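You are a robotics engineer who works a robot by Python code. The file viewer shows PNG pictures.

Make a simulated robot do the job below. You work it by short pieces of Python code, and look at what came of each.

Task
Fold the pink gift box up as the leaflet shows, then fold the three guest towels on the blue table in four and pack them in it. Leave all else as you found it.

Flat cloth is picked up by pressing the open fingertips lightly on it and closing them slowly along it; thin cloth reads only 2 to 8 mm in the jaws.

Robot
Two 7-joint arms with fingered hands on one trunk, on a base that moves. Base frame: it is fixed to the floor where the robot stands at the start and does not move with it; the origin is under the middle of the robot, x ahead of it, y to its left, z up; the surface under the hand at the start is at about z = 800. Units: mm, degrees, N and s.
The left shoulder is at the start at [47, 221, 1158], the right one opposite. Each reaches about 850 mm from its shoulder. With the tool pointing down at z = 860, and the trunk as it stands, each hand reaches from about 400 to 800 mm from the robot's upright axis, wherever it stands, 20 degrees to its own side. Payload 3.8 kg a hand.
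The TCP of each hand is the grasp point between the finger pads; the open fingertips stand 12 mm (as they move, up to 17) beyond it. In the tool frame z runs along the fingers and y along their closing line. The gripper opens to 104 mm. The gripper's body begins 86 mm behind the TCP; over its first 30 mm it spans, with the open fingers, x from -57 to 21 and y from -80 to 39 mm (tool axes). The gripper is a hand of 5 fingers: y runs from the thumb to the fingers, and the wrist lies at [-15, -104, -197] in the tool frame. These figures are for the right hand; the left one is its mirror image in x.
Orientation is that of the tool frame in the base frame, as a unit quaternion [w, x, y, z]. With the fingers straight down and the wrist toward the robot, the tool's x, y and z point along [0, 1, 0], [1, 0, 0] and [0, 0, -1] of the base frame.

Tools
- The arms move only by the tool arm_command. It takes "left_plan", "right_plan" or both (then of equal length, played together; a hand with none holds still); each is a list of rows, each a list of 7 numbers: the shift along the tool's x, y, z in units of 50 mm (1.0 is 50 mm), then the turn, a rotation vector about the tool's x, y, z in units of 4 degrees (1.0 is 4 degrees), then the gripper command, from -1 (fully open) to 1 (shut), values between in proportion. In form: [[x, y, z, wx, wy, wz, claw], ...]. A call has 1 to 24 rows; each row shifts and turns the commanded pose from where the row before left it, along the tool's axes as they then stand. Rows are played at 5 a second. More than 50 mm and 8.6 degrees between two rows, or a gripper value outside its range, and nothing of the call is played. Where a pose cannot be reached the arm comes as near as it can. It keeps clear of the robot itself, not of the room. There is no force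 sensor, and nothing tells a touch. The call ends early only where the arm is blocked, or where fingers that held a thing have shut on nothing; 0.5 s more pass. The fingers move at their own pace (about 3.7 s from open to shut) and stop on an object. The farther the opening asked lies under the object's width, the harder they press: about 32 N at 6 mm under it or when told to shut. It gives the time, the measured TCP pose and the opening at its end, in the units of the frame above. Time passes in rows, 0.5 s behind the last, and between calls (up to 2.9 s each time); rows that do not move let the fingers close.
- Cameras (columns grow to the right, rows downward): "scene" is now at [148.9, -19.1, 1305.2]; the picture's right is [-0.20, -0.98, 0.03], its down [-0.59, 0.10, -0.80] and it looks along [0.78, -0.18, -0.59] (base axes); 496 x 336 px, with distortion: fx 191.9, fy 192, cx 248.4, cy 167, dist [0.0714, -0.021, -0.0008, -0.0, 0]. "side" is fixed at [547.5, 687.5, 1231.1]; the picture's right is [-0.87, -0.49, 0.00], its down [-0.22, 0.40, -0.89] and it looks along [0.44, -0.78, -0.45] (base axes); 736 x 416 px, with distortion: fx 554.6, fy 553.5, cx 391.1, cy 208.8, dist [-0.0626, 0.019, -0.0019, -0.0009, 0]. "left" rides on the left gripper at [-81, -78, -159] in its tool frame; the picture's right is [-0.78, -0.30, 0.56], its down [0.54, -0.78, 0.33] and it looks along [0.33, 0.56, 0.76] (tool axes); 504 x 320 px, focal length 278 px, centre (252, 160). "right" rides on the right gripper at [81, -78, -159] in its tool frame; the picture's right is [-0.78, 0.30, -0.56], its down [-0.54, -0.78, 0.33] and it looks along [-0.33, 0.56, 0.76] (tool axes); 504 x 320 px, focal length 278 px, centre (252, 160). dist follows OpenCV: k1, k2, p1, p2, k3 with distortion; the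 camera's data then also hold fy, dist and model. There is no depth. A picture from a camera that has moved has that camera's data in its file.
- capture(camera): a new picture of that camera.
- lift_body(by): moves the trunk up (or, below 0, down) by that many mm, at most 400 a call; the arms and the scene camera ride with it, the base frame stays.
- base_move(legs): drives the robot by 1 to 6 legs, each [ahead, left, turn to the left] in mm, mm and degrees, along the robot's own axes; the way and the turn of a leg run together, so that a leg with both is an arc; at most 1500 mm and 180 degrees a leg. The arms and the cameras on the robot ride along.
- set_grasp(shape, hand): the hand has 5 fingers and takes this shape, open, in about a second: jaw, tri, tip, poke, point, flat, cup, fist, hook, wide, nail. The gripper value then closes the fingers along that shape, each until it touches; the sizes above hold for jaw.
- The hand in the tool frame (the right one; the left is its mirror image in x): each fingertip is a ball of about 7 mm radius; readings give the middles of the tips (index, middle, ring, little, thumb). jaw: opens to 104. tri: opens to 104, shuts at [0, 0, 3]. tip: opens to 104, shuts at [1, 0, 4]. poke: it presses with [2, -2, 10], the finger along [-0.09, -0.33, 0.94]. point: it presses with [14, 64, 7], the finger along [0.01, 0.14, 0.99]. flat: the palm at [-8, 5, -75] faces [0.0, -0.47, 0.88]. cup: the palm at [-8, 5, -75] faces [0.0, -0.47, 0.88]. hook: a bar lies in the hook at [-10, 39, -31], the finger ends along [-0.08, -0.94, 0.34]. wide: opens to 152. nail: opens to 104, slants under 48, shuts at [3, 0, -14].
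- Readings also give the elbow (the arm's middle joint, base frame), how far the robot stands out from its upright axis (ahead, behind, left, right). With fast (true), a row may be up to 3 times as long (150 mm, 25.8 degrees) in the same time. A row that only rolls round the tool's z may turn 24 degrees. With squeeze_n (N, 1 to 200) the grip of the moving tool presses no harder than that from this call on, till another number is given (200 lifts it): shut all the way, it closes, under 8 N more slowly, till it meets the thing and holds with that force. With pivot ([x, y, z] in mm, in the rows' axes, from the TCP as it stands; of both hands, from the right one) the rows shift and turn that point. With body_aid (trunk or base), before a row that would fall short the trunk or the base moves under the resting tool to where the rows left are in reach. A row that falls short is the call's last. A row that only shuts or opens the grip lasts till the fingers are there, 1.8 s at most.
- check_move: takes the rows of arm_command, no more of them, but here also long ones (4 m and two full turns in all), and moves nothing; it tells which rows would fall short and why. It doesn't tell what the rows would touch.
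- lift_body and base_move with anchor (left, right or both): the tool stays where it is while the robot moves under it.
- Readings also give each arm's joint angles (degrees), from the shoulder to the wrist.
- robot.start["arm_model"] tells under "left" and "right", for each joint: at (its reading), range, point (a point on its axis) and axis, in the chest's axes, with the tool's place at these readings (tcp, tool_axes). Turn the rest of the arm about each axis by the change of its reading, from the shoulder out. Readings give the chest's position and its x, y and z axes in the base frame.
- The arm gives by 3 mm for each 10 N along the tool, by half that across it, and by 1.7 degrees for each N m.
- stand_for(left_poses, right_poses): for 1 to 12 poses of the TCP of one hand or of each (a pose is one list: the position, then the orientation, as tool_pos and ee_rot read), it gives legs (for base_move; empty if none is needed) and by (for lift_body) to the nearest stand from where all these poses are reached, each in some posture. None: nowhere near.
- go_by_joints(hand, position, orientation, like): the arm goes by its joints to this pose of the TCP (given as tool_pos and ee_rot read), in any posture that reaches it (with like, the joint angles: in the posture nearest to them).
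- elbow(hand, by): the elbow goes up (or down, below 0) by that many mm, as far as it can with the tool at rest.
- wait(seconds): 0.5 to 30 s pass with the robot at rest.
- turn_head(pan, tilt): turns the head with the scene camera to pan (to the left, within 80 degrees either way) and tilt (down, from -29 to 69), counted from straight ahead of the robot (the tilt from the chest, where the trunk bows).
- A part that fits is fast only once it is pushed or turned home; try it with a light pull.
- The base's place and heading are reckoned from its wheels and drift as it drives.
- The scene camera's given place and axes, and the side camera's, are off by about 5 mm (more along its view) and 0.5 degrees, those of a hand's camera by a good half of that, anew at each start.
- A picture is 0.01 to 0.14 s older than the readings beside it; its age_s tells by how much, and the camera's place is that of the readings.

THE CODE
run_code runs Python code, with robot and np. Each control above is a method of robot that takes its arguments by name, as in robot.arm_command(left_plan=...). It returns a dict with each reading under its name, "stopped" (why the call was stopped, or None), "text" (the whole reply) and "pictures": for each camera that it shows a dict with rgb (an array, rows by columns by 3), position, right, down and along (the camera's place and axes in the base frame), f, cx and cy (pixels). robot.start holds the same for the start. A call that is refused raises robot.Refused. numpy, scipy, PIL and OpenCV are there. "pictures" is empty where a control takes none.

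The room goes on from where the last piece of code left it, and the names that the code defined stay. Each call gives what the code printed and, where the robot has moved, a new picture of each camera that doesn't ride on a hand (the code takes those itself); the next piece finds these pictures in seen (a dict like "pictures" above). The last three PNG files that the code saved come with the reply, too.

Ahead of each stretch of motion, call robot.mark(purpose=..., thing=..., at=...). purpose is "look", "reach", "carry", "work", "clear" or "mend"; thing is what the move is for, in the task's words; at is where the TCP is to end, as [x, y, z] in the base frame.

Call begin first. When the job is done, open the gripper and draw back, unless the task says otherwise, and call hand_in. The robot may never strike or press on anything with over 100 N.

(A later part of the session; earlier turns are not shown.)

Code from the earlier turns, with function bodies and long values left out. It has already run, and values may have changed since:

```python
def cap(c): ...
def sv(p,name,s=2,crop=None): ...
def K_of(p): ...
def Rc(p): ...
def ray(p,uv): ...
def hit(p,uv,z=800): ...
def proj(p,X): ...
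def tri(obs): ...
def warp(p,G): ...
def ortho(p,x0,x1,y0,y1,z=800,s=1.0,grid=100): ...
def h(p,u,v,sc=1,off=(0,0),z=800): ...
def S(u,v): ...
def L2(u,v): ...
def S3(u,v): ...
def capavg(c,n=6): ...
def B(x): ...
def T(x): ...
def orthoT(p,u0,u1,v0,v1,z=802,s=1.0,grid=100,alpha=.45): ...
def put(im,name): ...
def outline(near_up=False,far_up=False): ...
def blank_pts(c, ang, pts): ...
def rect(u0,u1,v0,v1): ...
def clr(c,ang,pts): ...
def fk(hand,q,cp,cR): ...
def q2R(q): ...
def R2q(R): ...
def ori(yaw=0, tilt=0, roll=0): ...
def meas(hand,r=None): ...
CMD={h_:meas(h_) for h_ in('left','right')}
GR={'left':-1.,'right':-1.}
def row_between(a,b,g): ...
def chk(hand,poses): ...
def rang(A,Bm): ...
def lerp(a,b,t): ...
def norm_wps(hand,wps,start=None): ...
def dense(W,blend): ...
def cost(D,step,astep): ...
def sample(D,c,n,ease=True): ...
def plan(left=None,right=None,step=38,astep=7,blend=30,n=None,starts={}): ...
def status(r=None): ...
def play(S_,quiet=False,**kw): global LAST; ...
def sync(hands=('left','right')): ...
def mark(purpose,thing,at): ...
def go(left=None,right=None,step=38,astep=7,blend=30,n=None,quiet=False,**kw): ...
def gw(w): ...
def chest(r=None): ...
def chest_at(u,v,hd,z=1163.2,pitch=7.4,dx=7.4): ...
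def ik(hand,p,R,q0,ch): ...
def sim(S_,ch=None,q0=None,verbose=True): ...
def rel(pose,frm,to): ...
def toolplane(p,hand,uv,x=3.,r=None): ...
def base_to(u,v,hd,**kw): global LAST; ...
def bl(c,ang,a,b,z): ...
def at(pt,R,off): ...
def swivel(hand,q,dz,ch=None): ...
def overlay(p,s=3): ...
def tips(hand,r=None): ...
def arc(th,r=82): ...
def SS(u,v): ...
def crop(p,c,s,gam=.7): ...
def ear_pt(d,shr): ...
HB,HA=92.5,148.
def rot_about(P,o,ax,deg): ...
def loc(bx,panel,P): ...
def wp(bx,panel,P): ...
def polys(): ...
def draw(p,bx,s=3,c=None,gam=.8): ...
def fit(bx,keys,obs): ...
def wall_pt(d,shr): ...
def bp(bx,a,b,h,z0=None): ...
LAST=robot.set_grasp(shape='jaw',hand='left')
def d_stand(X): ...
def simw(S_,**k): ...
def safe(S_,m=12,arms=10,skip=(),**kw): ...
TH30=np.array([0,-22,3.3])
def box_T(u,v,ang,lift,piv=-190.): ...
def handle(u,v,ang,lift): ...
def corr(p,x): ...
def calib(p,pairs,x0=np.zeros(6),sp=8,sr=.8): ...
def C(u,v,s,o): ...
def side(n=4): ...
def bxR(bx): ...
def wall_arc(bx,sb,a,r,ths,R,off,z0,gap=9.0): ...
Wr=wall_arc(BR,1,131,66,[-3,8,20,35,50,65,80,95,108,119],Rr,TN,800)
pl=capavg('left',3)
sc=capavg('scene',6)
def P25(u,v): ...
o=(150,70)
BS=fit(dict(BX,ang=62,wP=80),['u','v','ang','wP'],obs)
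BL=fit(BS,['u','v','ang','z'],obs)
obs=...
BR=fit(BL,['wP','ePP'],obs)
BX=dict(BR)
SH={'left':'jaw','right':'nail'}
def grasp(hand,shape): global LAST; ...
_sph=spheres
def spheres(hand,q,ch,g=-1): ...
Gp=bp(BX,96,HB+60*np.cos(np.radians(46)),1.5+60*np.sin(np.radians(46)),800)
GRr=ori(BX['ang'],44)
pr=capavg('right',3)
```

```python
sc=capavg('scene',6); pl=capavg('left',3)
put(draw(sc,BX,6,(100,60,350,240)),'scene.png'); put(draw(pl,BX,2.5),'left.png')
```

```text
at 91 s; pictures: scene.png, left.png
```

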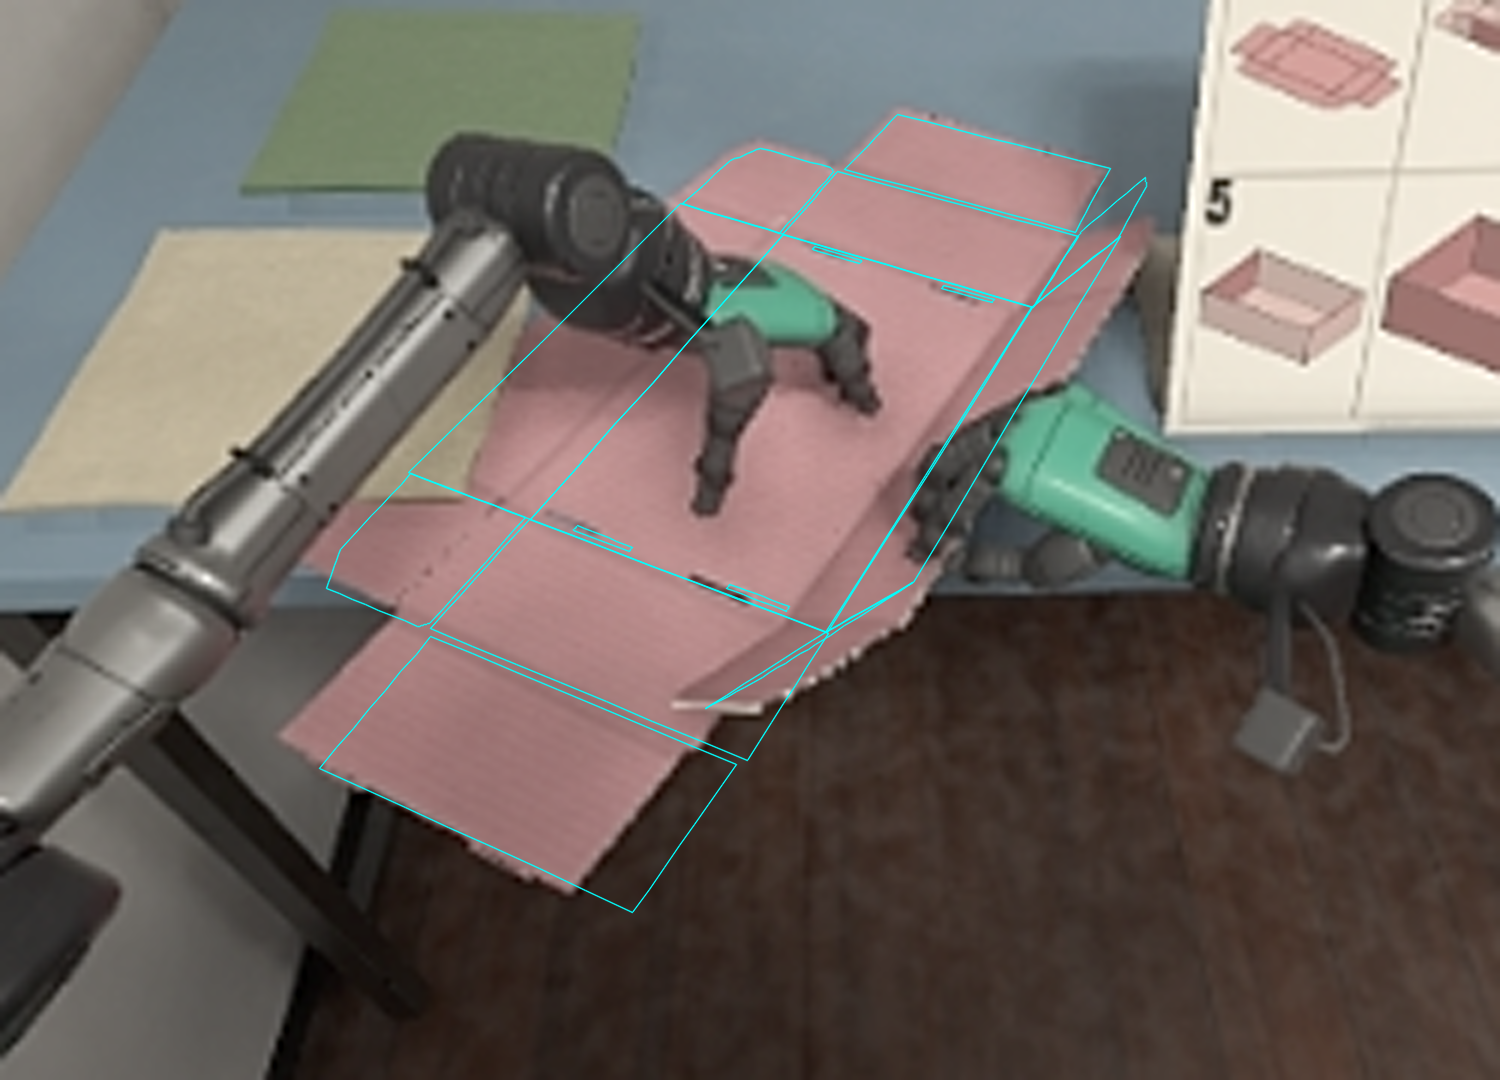

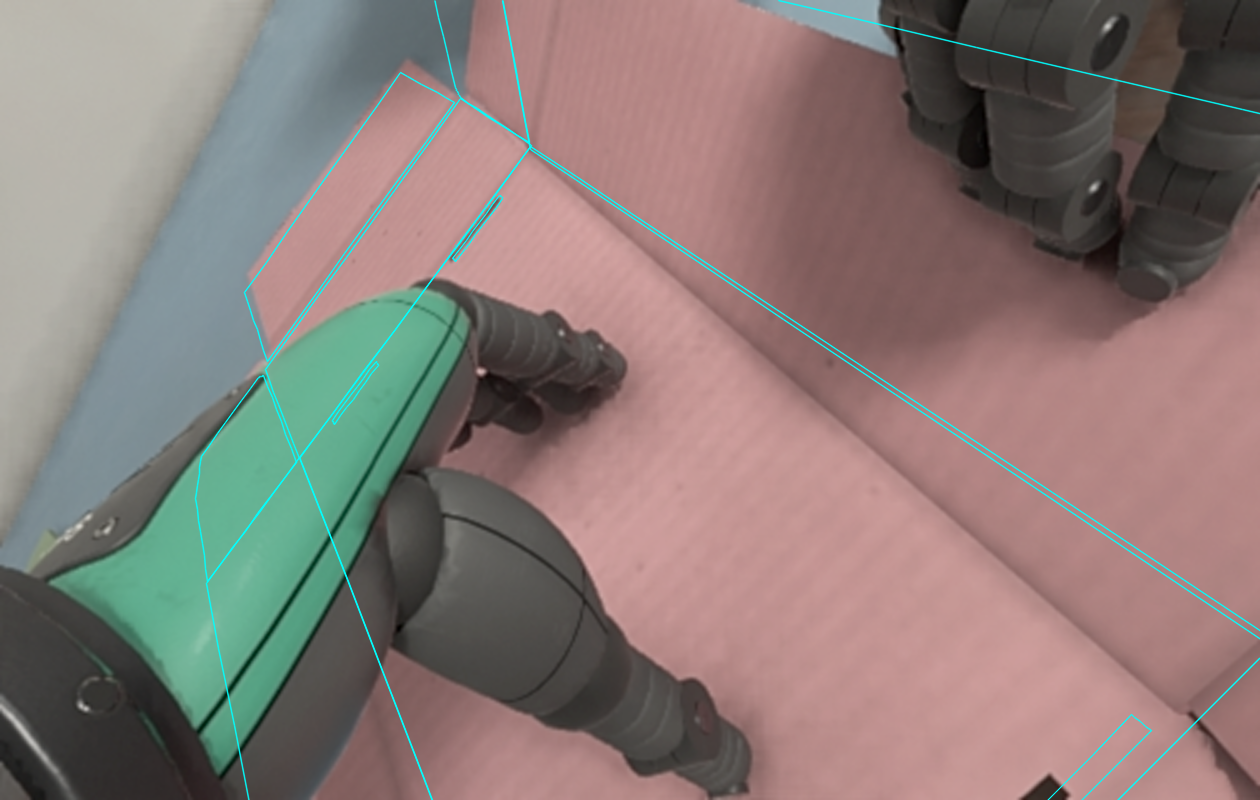

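```python
o=(100,60)
obs=[(pl,'b',(141,66.5),P25(1050,775)),(pl,'b',(148,94.5),P25(1190,713)),(pl,'b',(-142.7,66.5),P25(503,198)),(pl,'iM',(-321,86),P25(409,60)),(pl,'iM',(-321,-86),P25(247,272)),(pl,'wP',(-60,175),P25(800,29))]
BL=fit(BX,['u','v','ang','wP'],obs[:5]+[(sc,'ePM',(-234.5,158),C(1150+15,220-3,6,o))])
obs=[(sc,'iP',(321,-86),C(277,737,6,o)),(sc,'iP',(321,86),C(574,894,6,o)),(sc,'iM',(-321,-86),C(898,108,6,o)),(sc,'b',(142.7,30.5),C(692,578,6,o)),(sc,'b',(142.7,66.5),C(752,601,6,o)),(sc,'ePM',(-234.5,158),C(1150,220,6,o)),(sc,'wP',(148,175),C(912,620,6,o))]
BS=fit(BX,['u','v','ang','wP'],obs)
BX=dict(BL,wP=BS['wP'])
T0=box_T(BX['u'],BX['v'],BX['ang'],0); HR_=(T0[1].T@(CMD['right'][0]-T0[0]),T0[1].T@CMD['right'][1]); print(HR_[0])
def handleR(u,v,ang,lift=0): t,R=box_T(u,v,ang,lift); return (t+R@HR_[0],R@HR_[1])
for w_ in((466,-80,68),(455,-105,80),(450,-118,87)):
    b=dict(BX,u=w_[0],v=w_[1],ang=w_[2]); print([wp(b,n_,P_).round().tolist() for n_,P_ in(('wP',(-148,175)),('ePM',(-234,158)),('wP',(0,175)),('wM',(60,-175)))])
up=(CMD['left'][0]+[-10,25,50],ori(-65,0))
S1=plan(right=[handleR(468,-78,70),handleR(456,-100,81),handleR(450,-114,88)],step=14,astep=3.5)
print(simw(S1)[1],chk('right',S1['right'])[:150])
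```

```text
{'u': 481.6, 'v': -58.6, 'ang': 59.0, 'wP': 30.0} res px [2.6 1.9 2.6 0.4 1.1 0.8]
{'u': 477.5, 'v': -51.8, 'ang': 60.4, 'wP': 30.3} res px [0.5 0.2 0.6 0.6 0.5 1.2 0.9]
[ 93.13636245 151.28042499  41.36038802]
[[542.0, -287.0, 845.0], [627.0, -305.0, 836.0], [405.0, -231.0, 845.0], [476.0, 105.0, 803.0]]
[[572.0, -291.0, 845.0], [660.0, -292.0, 836.0], [427.0, -266.0, 845.0], [426.0, 78.0, 803.0]]
[[589.0, -289.0, 845.0], [676.0, -278.0, 836.0], [441.0, -281.0, 845.0], [399.0, 60.0, 803.0]]
11 rows {'right ik': (0, 10, ''), 'right stand': (61, 10, 'fing'), 'right table': (63, 7, 'j6'), 'right wall': (601, 0, 'fing'), 'arms': (94, 0, 'knuck/fing')}
   right [  57.   30.  -43.   39.  131.  -91. -103.] elbow [  58. -444. 1005.]
 every row is in reach
right fingertips at the last pose, as now bent (base frame): [[427.0, -73.0, 842.0], [441.0, -65.0, 843.0], [456.0, -59.0, 844.0
at 91 s; pictures: scene, side
```

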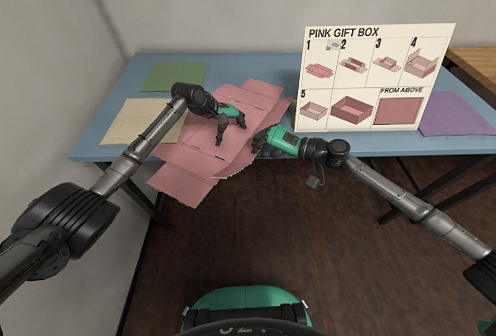

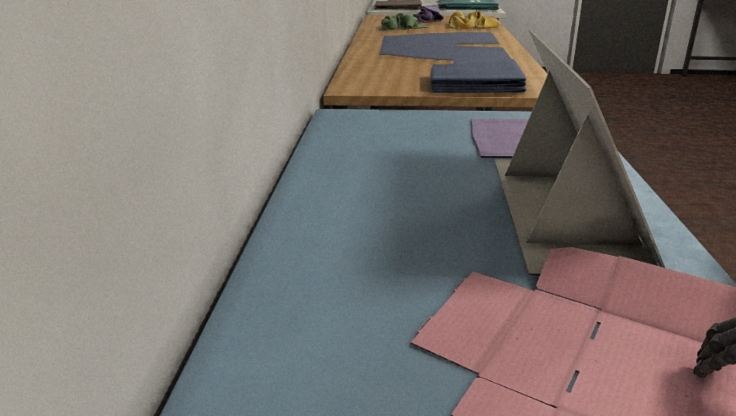

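```python
mark("mend","pink gift box blank",handleR(448,-104,89)[0])
go(left=[up],n=3,quiet=True)
grasp('left','flat')
S1=plan(right=[handleR(468,-74,70),handleR(455,-93,81),handleR(447,-103,89)],step=14,astep=3.5)
safe(S1); print(LAST['right_fingertips'],LAST['left_fingertips'])
BX=dict(BX,u=447,v=-103,ang=88)
sc=capavg('scene',6); pl=capavg('left',3)
put(draw(sc,BX,6,(100,60,350,240)),'scene.png'); put(draw(pl,BX,2.5),'left.png')
```

```text
NOTE ["left joints allow a turn about the tool's z of: [40.0, -150.0]"]
{}
NOTE ["right joints allow a turn about the tool's z of: [80.0, -10.0]"]
left tcp [414.1 -40.8 862.8] err [-0.2 -0.1  0.3] 0.3 w 95.9 elb [  85.  187. 1002.] q [60, 16, -37, 66, 62, -75, -39]
right tcp [ 349.8 -252.6  844.9] err [-1.5 -0.   0.2] 0.6 w 0.0 elb [  57. -443. 1002.] q [57, 30, -43, 40, 131, -90, -103]
[[6.5, -1.1, 3.3], [-11.6, -2.6, 2.4], [-26.8, -2.4, 0.5], [-42.2, 2.1, -11.3], [1.1, -13.3, 2.3]] [[-12.4, 96.0, -24.4], [11.8, 105.8, -18.8], [32.5, 97.7, -24.1], [55.0, 75.1, -37.2], [-40.2, 56.6, -47.0]]
at 95 s; pictures: scene, side, scene.png, left.png
```

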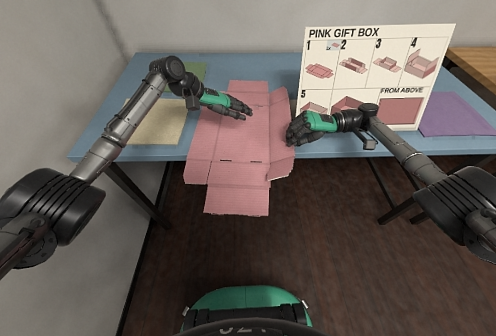

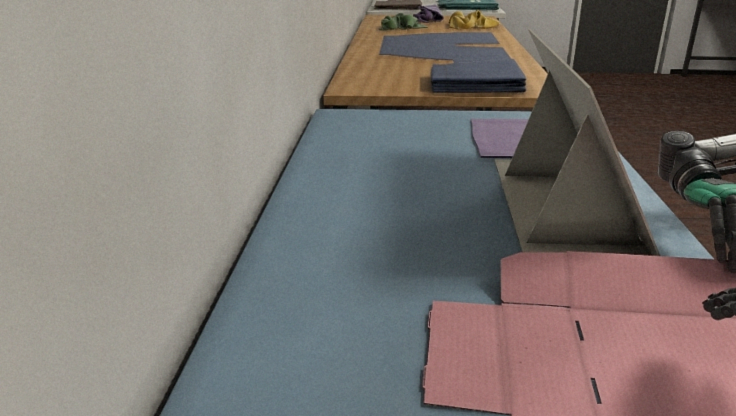

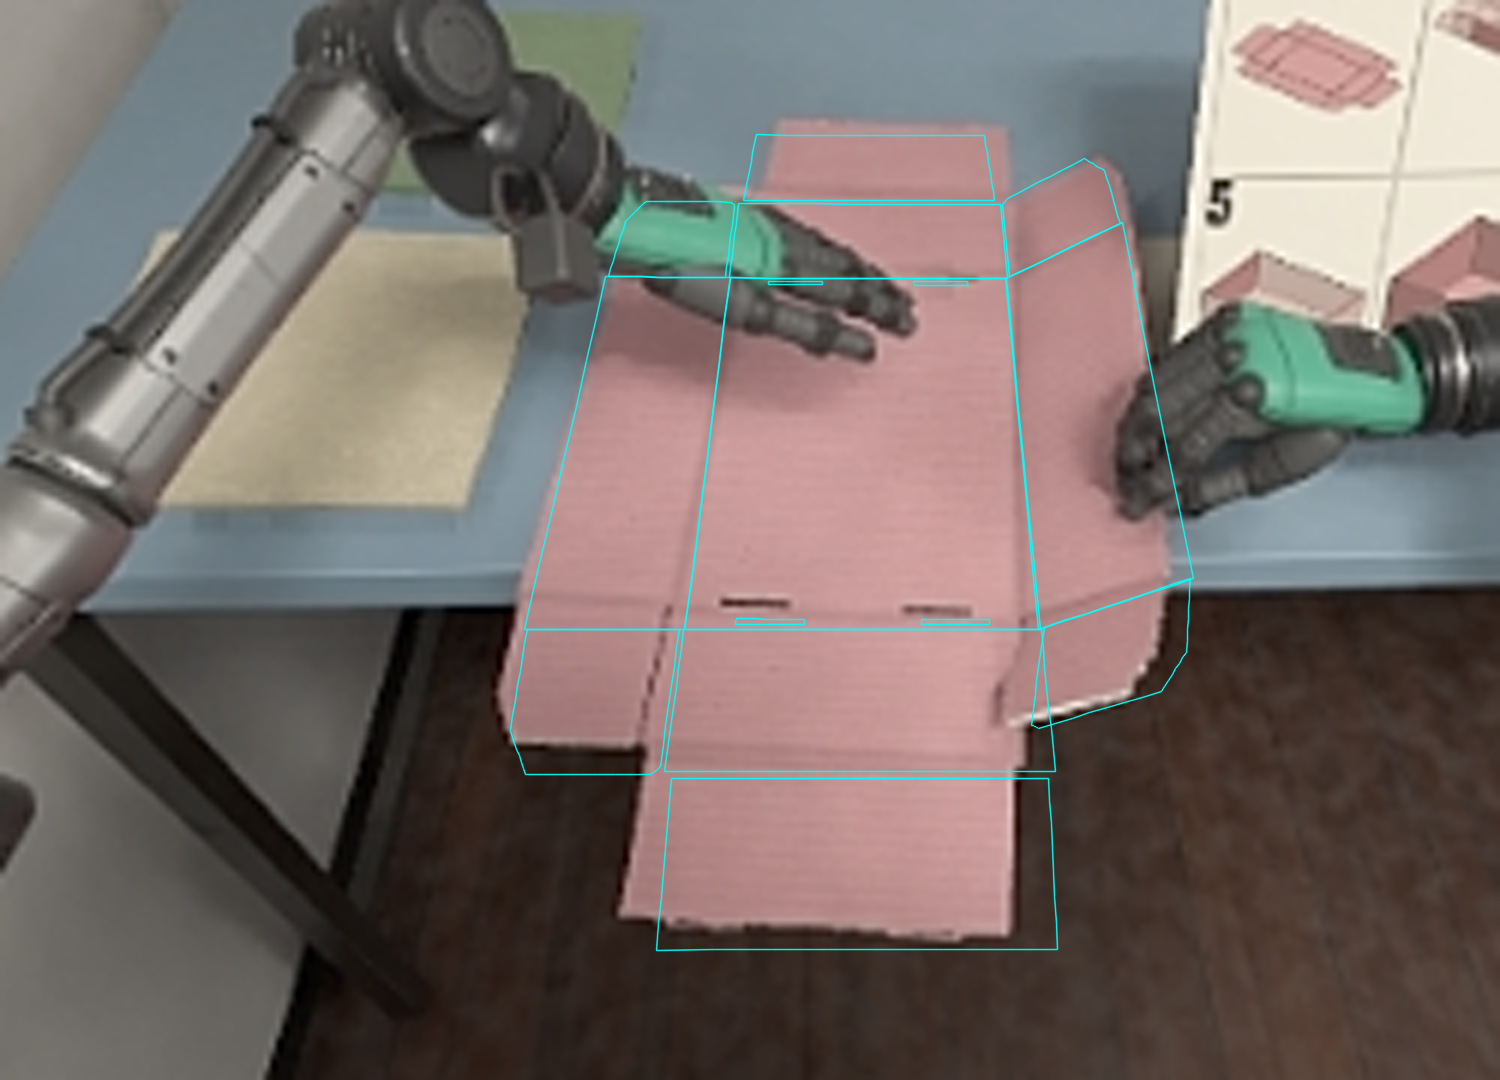

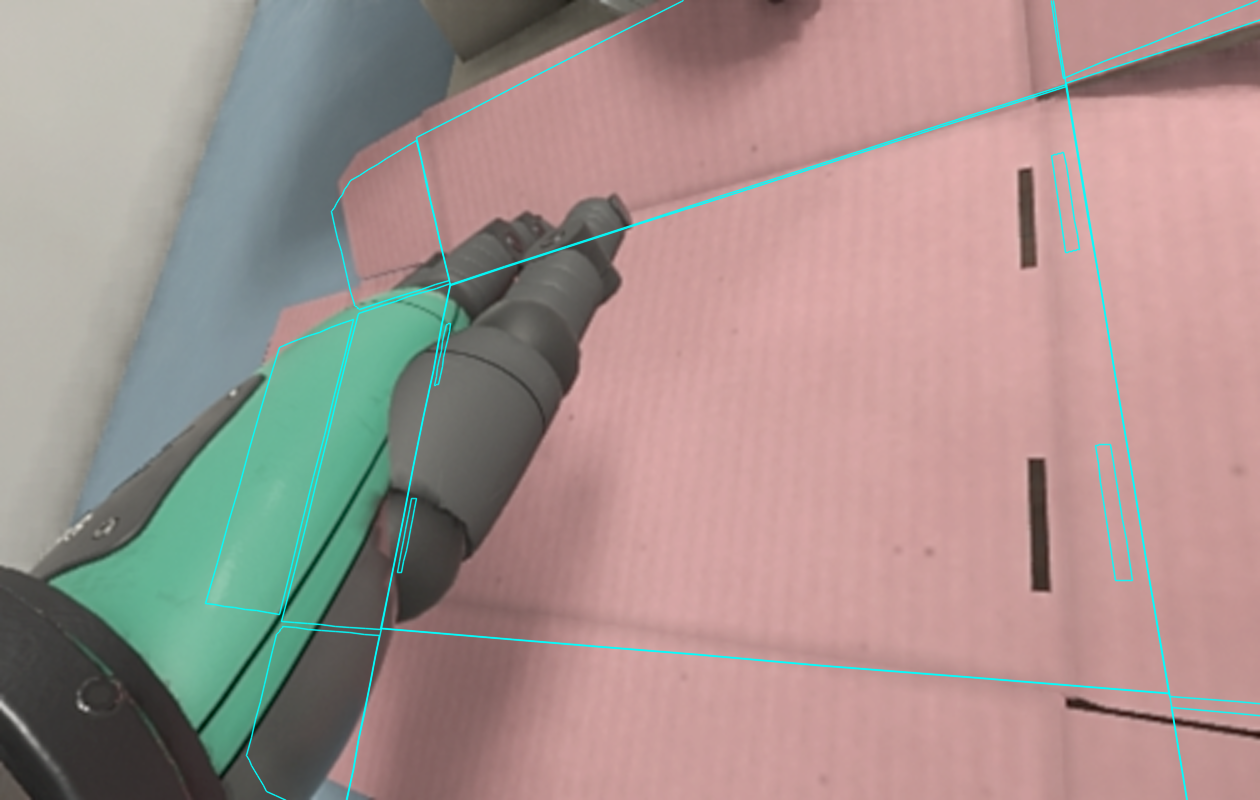

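```python
obs=[(pl,'b',(142.7,66.5),P25(1026,169)),(pl,'b',(142.7,30.5),P25(1029,267)),(pl,'b',(142.7,-30.5),P25(1037,459)),(pl,'b',(142.7,-66.5),P25(1041,591)),(pl,'b',(148,-94.5),P25(1066,702)),(pl,'b',(148,94.5),P25(1038,96)),(pl,'iM',(-321,86),P25(283,307)),(pl,'wP',(-148,175),P25(424,113))]
BX=fit(BX,['u','v','ang','z','wP'],obs)
T0=box_T(BX['u'],BX['v'],BX['ang'],0); HR_=(T0[1].T@(CMD['right'][0]-T0[0]),T0[1].T@CMD['right'][1]); print(HR_[0])
BX=dict(BX,u=440.,v=-101.,ang=88.)
FT=np.array(LAST['left_fingertips']); Rf=ori(-68-2,12,4.5); print((FT@Rf.T).round(1))
A0=66.
stopP=at(bp(BX,A0-11,80,0,805.5),Rf,FT[1])
S1=plan(right=[handleR(440,-101,89)],left=[(stopP[0]+[0,30,35],Rf)],n=6)
mark("reach","right long wall of the pink gift box",stopP[0])
safe(S1)
pl=capavg('left',3); put(draw(pl,BX,2.5),'left.png'); put(draw(capavg('scene',4),BX,6,(100,60,350,240)),'scene.png')
```

```text
{'u': 460.3, 'v': -111.2, 'ang': 83.8, 'z': 803.4, 'wP': 28.4} res px [0.3 0.2 0.9 1.2 1.5 1.4 1.1 0.1]
[ 93.14991759 152.38335743  41.26038802]
[[ 15.5 -88.9  42.7]
 [ 42.1 -90.6  41.2]
 [ 58.2 -75.2  46.3]
 [ 70.2 -44.4  56.2]
 [-26.3 -58.1  54.4]]
{}
NOTE ["left joints allow a turn about the tool's z of: [140.0, -110.0]", "right joints allow a turn about the tool's z of: [90.0, 0.0]"]
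left tcp [339.7 -57.7 799.9] err [-0.4  0.7  0.6] 0.5 w 95.9 elb [  1. 229. 932.] q [37, 24, -34, 89, 65, -61, -46]
right tcp [ 343.4 -251.8  844.9] err [-0.8 -0.1  0.2] 0.5 w 0.0 elb [  74. -424. 1013.] q [61, 26, -44, 32, 130, -97, -106]
at 97 s; pictures: scene, side, left.png, scene.png
```

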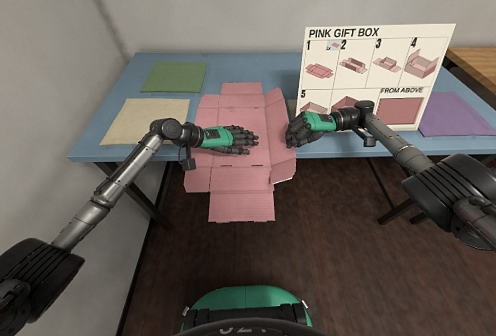

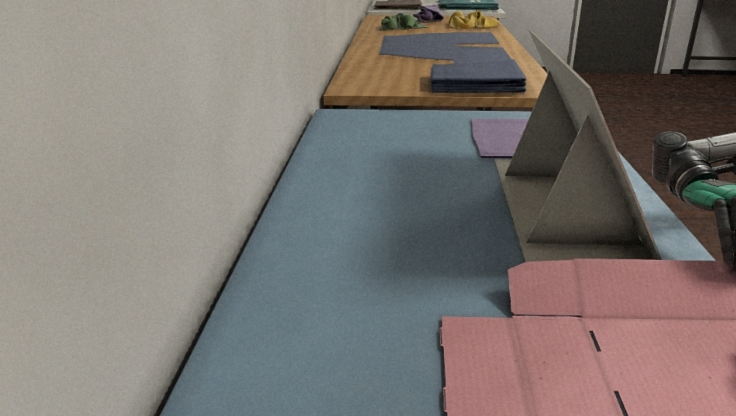

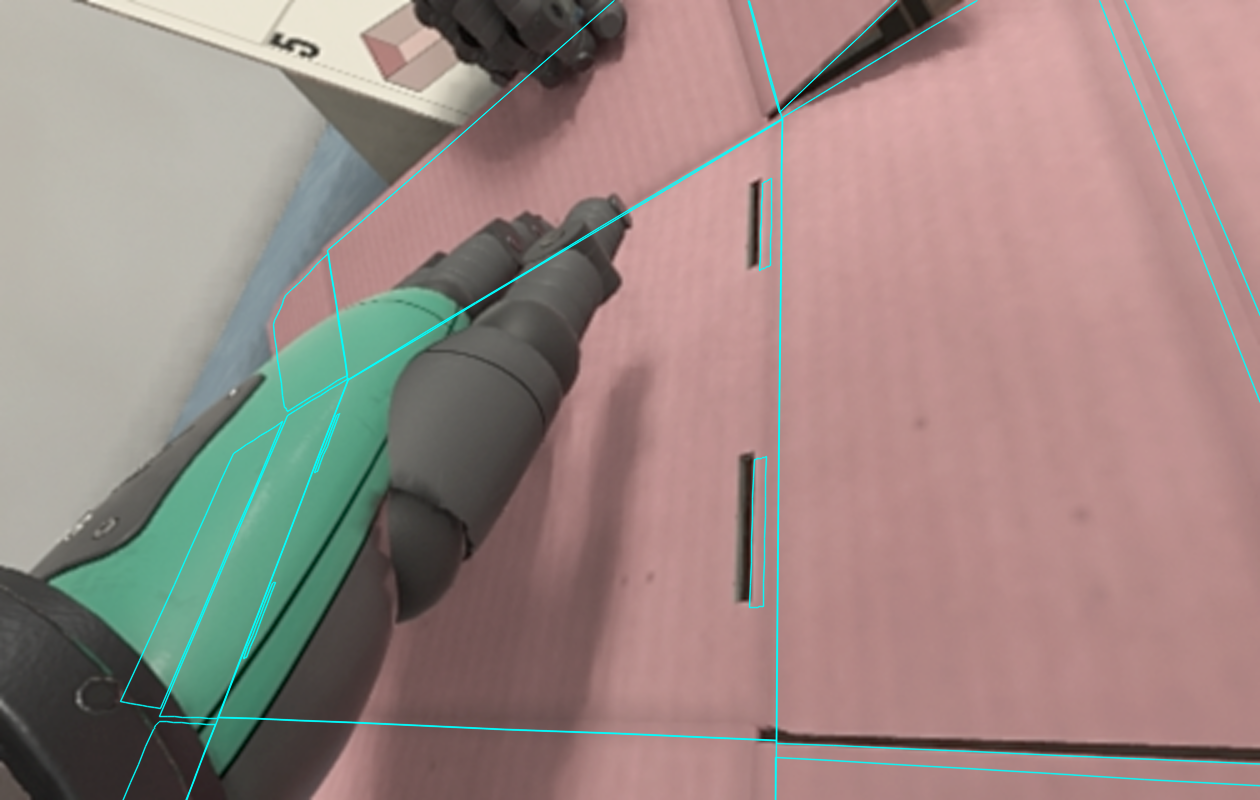

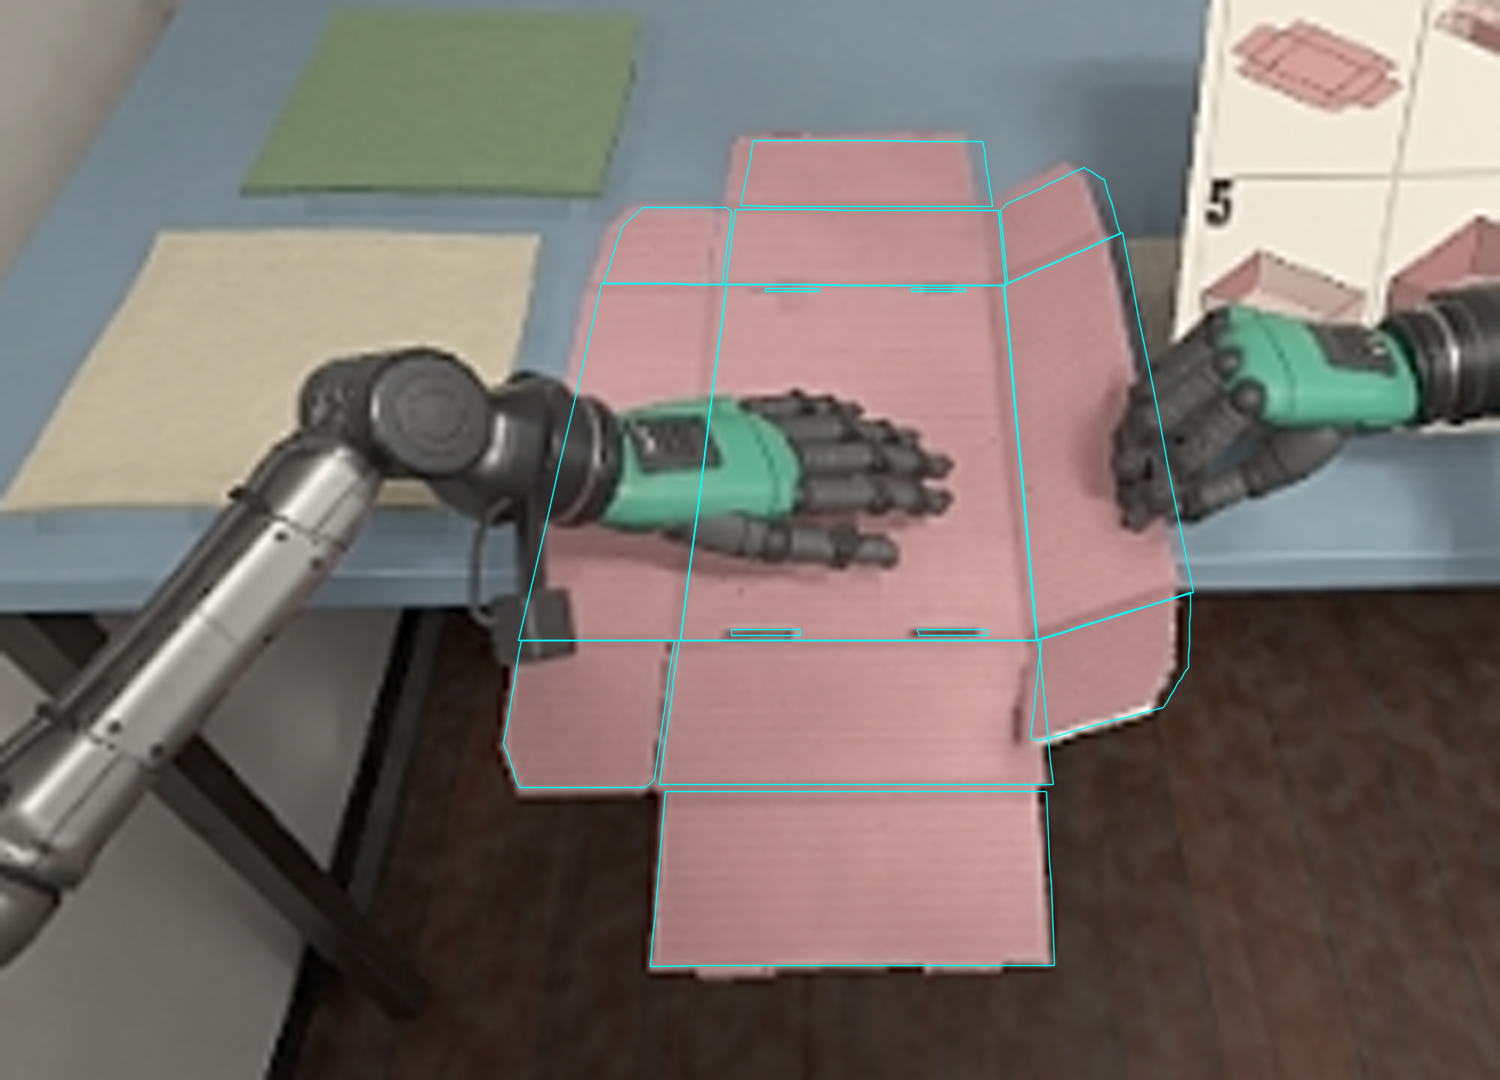

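```python
BX=dict(BX,u=443.,v=-101.,ang=88.)
Rf=ori(-70,9,6.5); print((FT@Rf.T).round(1))
stopP=at(bp(BX,A0-12,80,0,806),Rf,FT[1])
safe(plan(left=[(stopP[0]+[0,3,12],Rf),stopP],step=14,blend=6)); print(tips('left'))
Rr=ori(72,44)
Wr=wall_arc(BX,1,A0,66,[25,38,52,66,80,94,107,118],Rr,TH30,800,9.5)
mark("work","right long wall of the pink gift box",Wr[-1][0])
play({'right':[(CMD['right'][0],CMD['right'][1],gw(30))]},True)
Sa=plan(right=[Wr[0]],n=3); Sb=plan(right=Wr[1:5],step=10,blend=5,starts={'right':Sa['right'][-1]})
safe({'right':Sa['right']+Sb['right']}); print(tips('left'),tips('right'))
pl=capavg('left',3); put(draw(pl,dict(BX,wP=80),2.5),'left.png'); put(draw(capavg('scene',4),dict(BX,wP=80),6,(100,60,350,240)),'scene.png')
```

```text
[[ 15.4 -91.2  37.5]
 [ 42.  -92.8  36.2]
 [ 57.9 -77.6  42.5]
 [ 69.6 -47.4  54.4]
 [-26.8 -61.4  50.4]]
{'left table': 36}
NOTE ["left joints allow a turn about the tool's z of: [90.0, -100.0]"]
left tcp [344.4 -86.  772.5] err [0.2 0.3 2.7] 0.7 w 0.0 elb [ 10. 207. 929.] q [38, 20, -38, 84, 60, -58, -45]
right tcp [ 343.4 -252.1  845.1] err [-0.8 -0.3  0.4] 0.5 w 0.0 elb [  74. -424. 1014.] q [61, 26, -44, 32, 129, -97, -106]
[[ 360.9 -176.9  812.4]
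 [ 385.9 -179.1  812.5]
 [ 402.1 -163.1  816.1]
 [ 413.8 -132.8  827.7]
 [ 317.4 -146.7  823.5]]
NOTE ["right joints allow a turn about the tool's z of: [90.0, 0.0]"]
{}
NOTE ["right joints allow a turn about the tool's z of: [40.0, -110.0]"]
left tcp [345.8 -85.9 774. ] err [1.6 0.4 4.2] 1.4 w 0.0 elb [  9. 208. 928.] q [38, 20, -38, 84, 60, -58, -45]
right tcp [ 376.2 -200.8  881.6] err [-1.1 -1.7 -0.9] 0.2 w 30.9 elb [   7. -486.  983.] q [46, 39, -41, 74, 132, -54, -86]
[[ 361.2 -176.4  812.8]
 [ 388.  -177.4  812.7]
 [ 403.8 -162.1  818.7]
 [ 415.2 -131.6  830.1]
 [ 318.9 -146.4  825.4]] [[ 376.3 -181.4  893.5]
 [ 392.5 -186.4  893.9]
 [ 406.5 -194.4  897.2]
 [ 419.1 -204.   908.2]
 [ 371.3 -214.4  863. ]]
at 103 s; pictures: scene, side, left.png, scene.png
```

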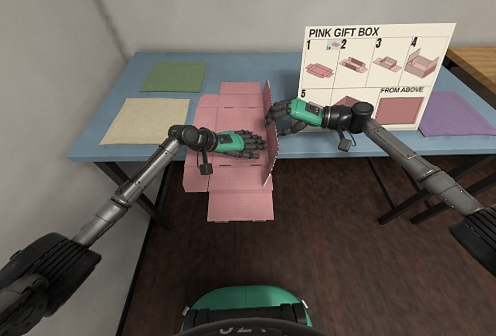

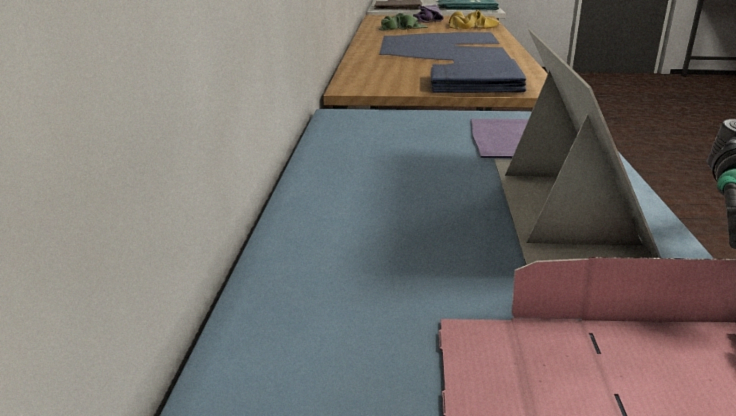

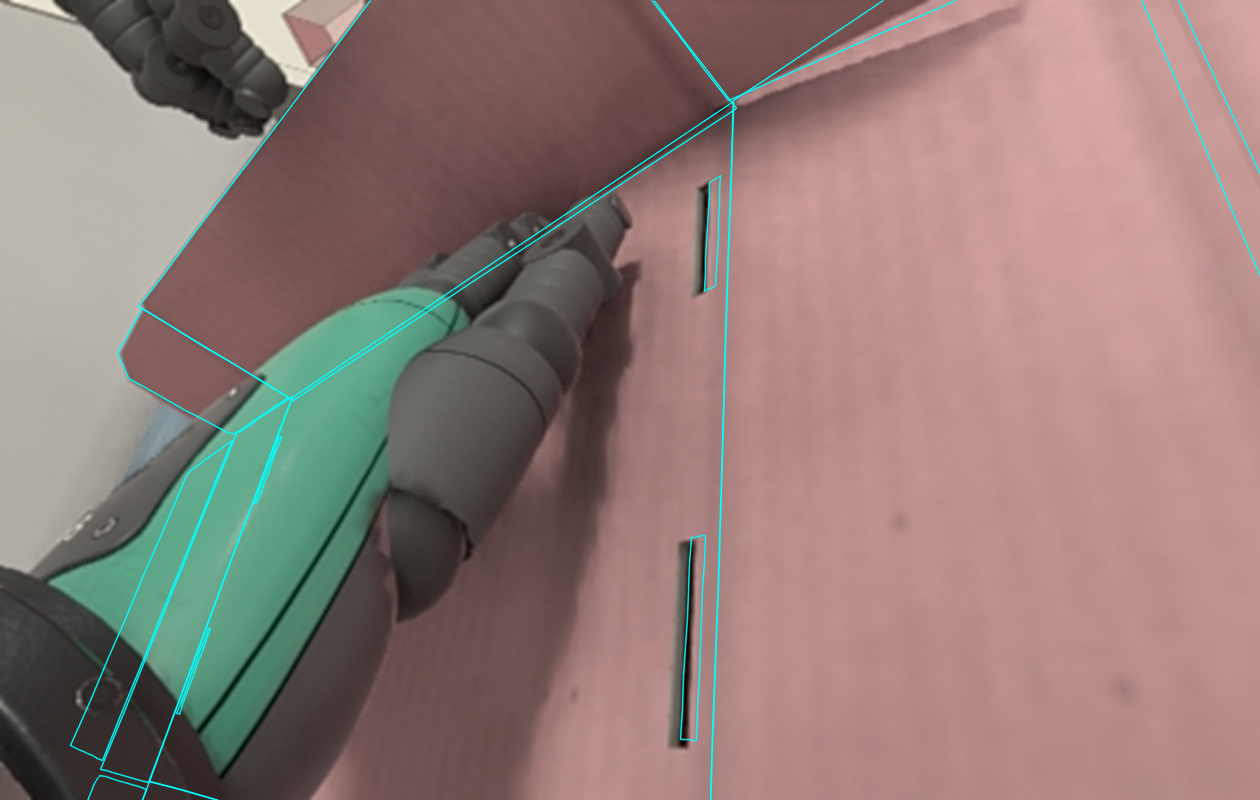

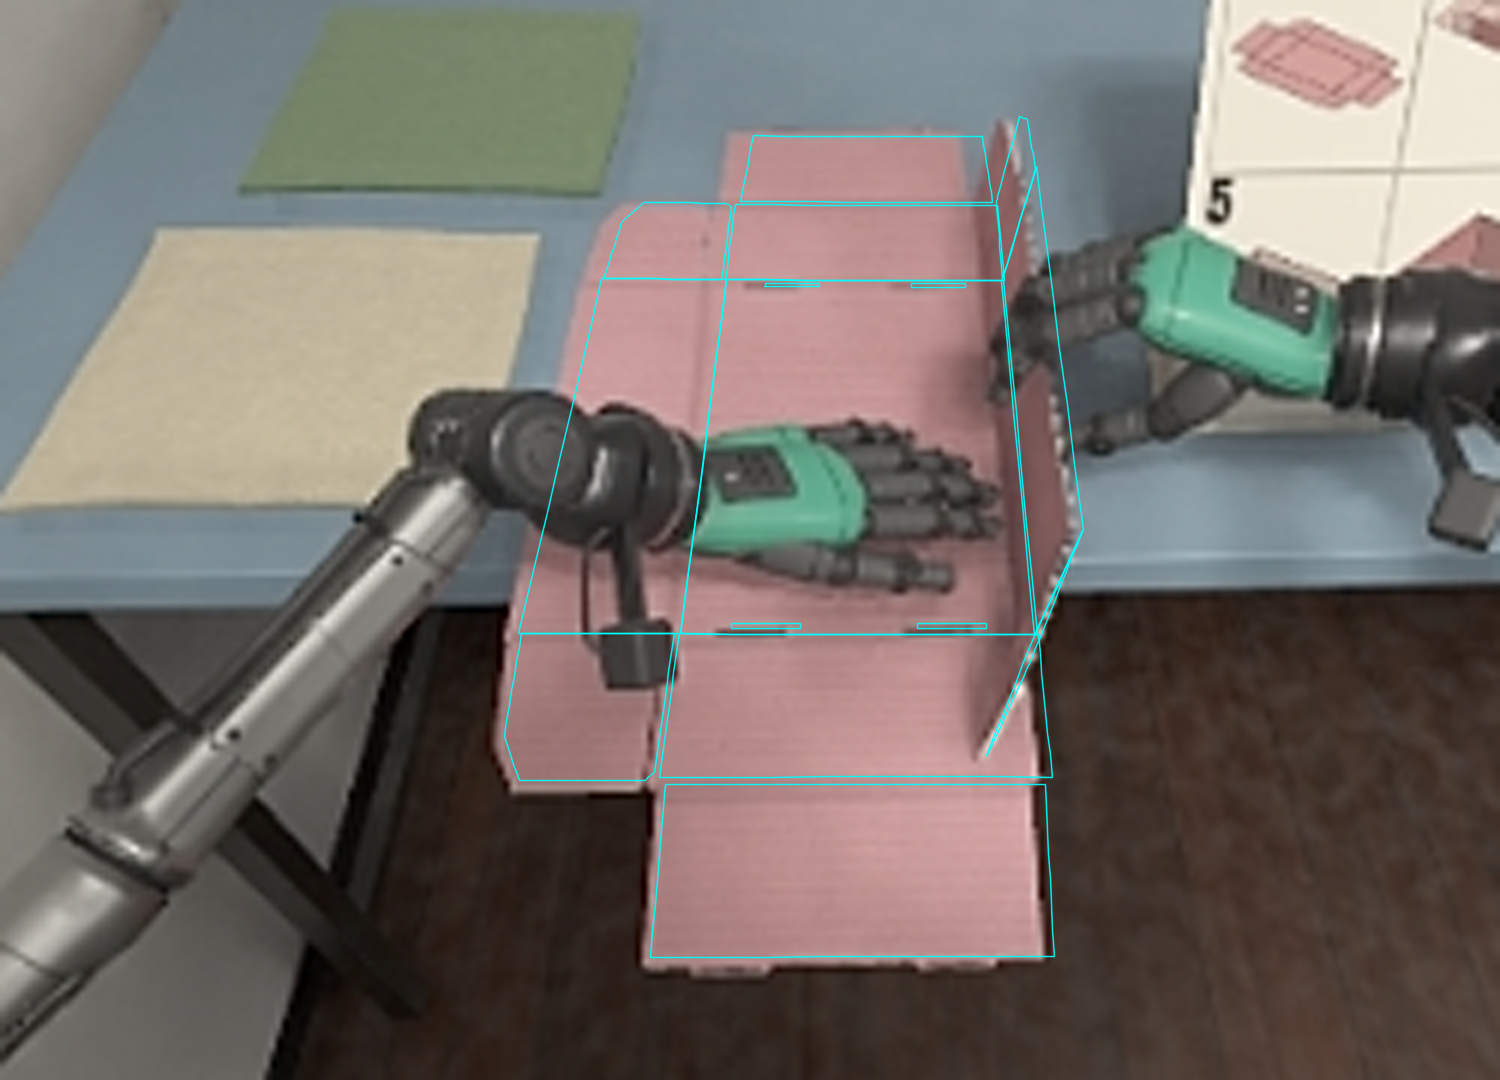

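```python
Wr=wall_arc(BX,1,A0-3,66,[94,107,119],Rr,TH30,800,9.0)
safe(plan(right=Wr,step=10,blend=5))
sd=side(); scA=capavg('scene',4); plA=capavg('left',3)
Wb=wall_arc(BX,1,A0-3,68,[100,82],Rr,TH30,800,10.0)
safe(plan(right=Wb,step=14,blend=5))
pl=capavg('left',3); sc=capavg('scene',4)
put(np.hstack([draw(scA,dict(BX,wP=119),6,(190,60,320,230)),draw(sc,dict(BX,wP=90),6,(190,60,320,230))]),'scene.png')
put(draw(pl,dict(BX,wP=90),2.5),'left.png');put(draw(capavg('right',3),dict(BX,wP=90),2.5),'right.png')
```

```text
{'arms': 24}
NOTE ["right joints allow a turn about the tool's z of: [40.0, -110.0]"]
left tcp [346.1 -83.9 774. ] err [1.8 2.4 4.2] 1.6 w 0.0 elb [  8. 209. 928.] q [38, 20, -38, 84, 60, -57, -45]
right tcp [ 381.1 -157.4  883.3] err [-0.8 -3.2  2.1] 0.4 w 30.6 elb [  19. -469.  978.] q [47, 35, -43, 75, 128, -50, -83]
{'arms': 32}
NOTE ["right joints allow a turn about the tool's z of: [40.0, -100.0]"]
left tcp [344.6 -86.4 772.4] err [ 0.3 -0.1  2.6] 0.8 w 0.0 elb [ 10. 207. 928.] q [38, 20, -38, 84, 59, -58, -45]
right tcp [ 379.  -197.8  885.5] err [-1.3 -0.1  0.4] 0.1 w 29.5 elb [  10. -484.  984.] q [46, 39, -41, 73, 131, -54, -86]
at 107 s; pictures: scene, side, scene.png, left.png, right.png
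```

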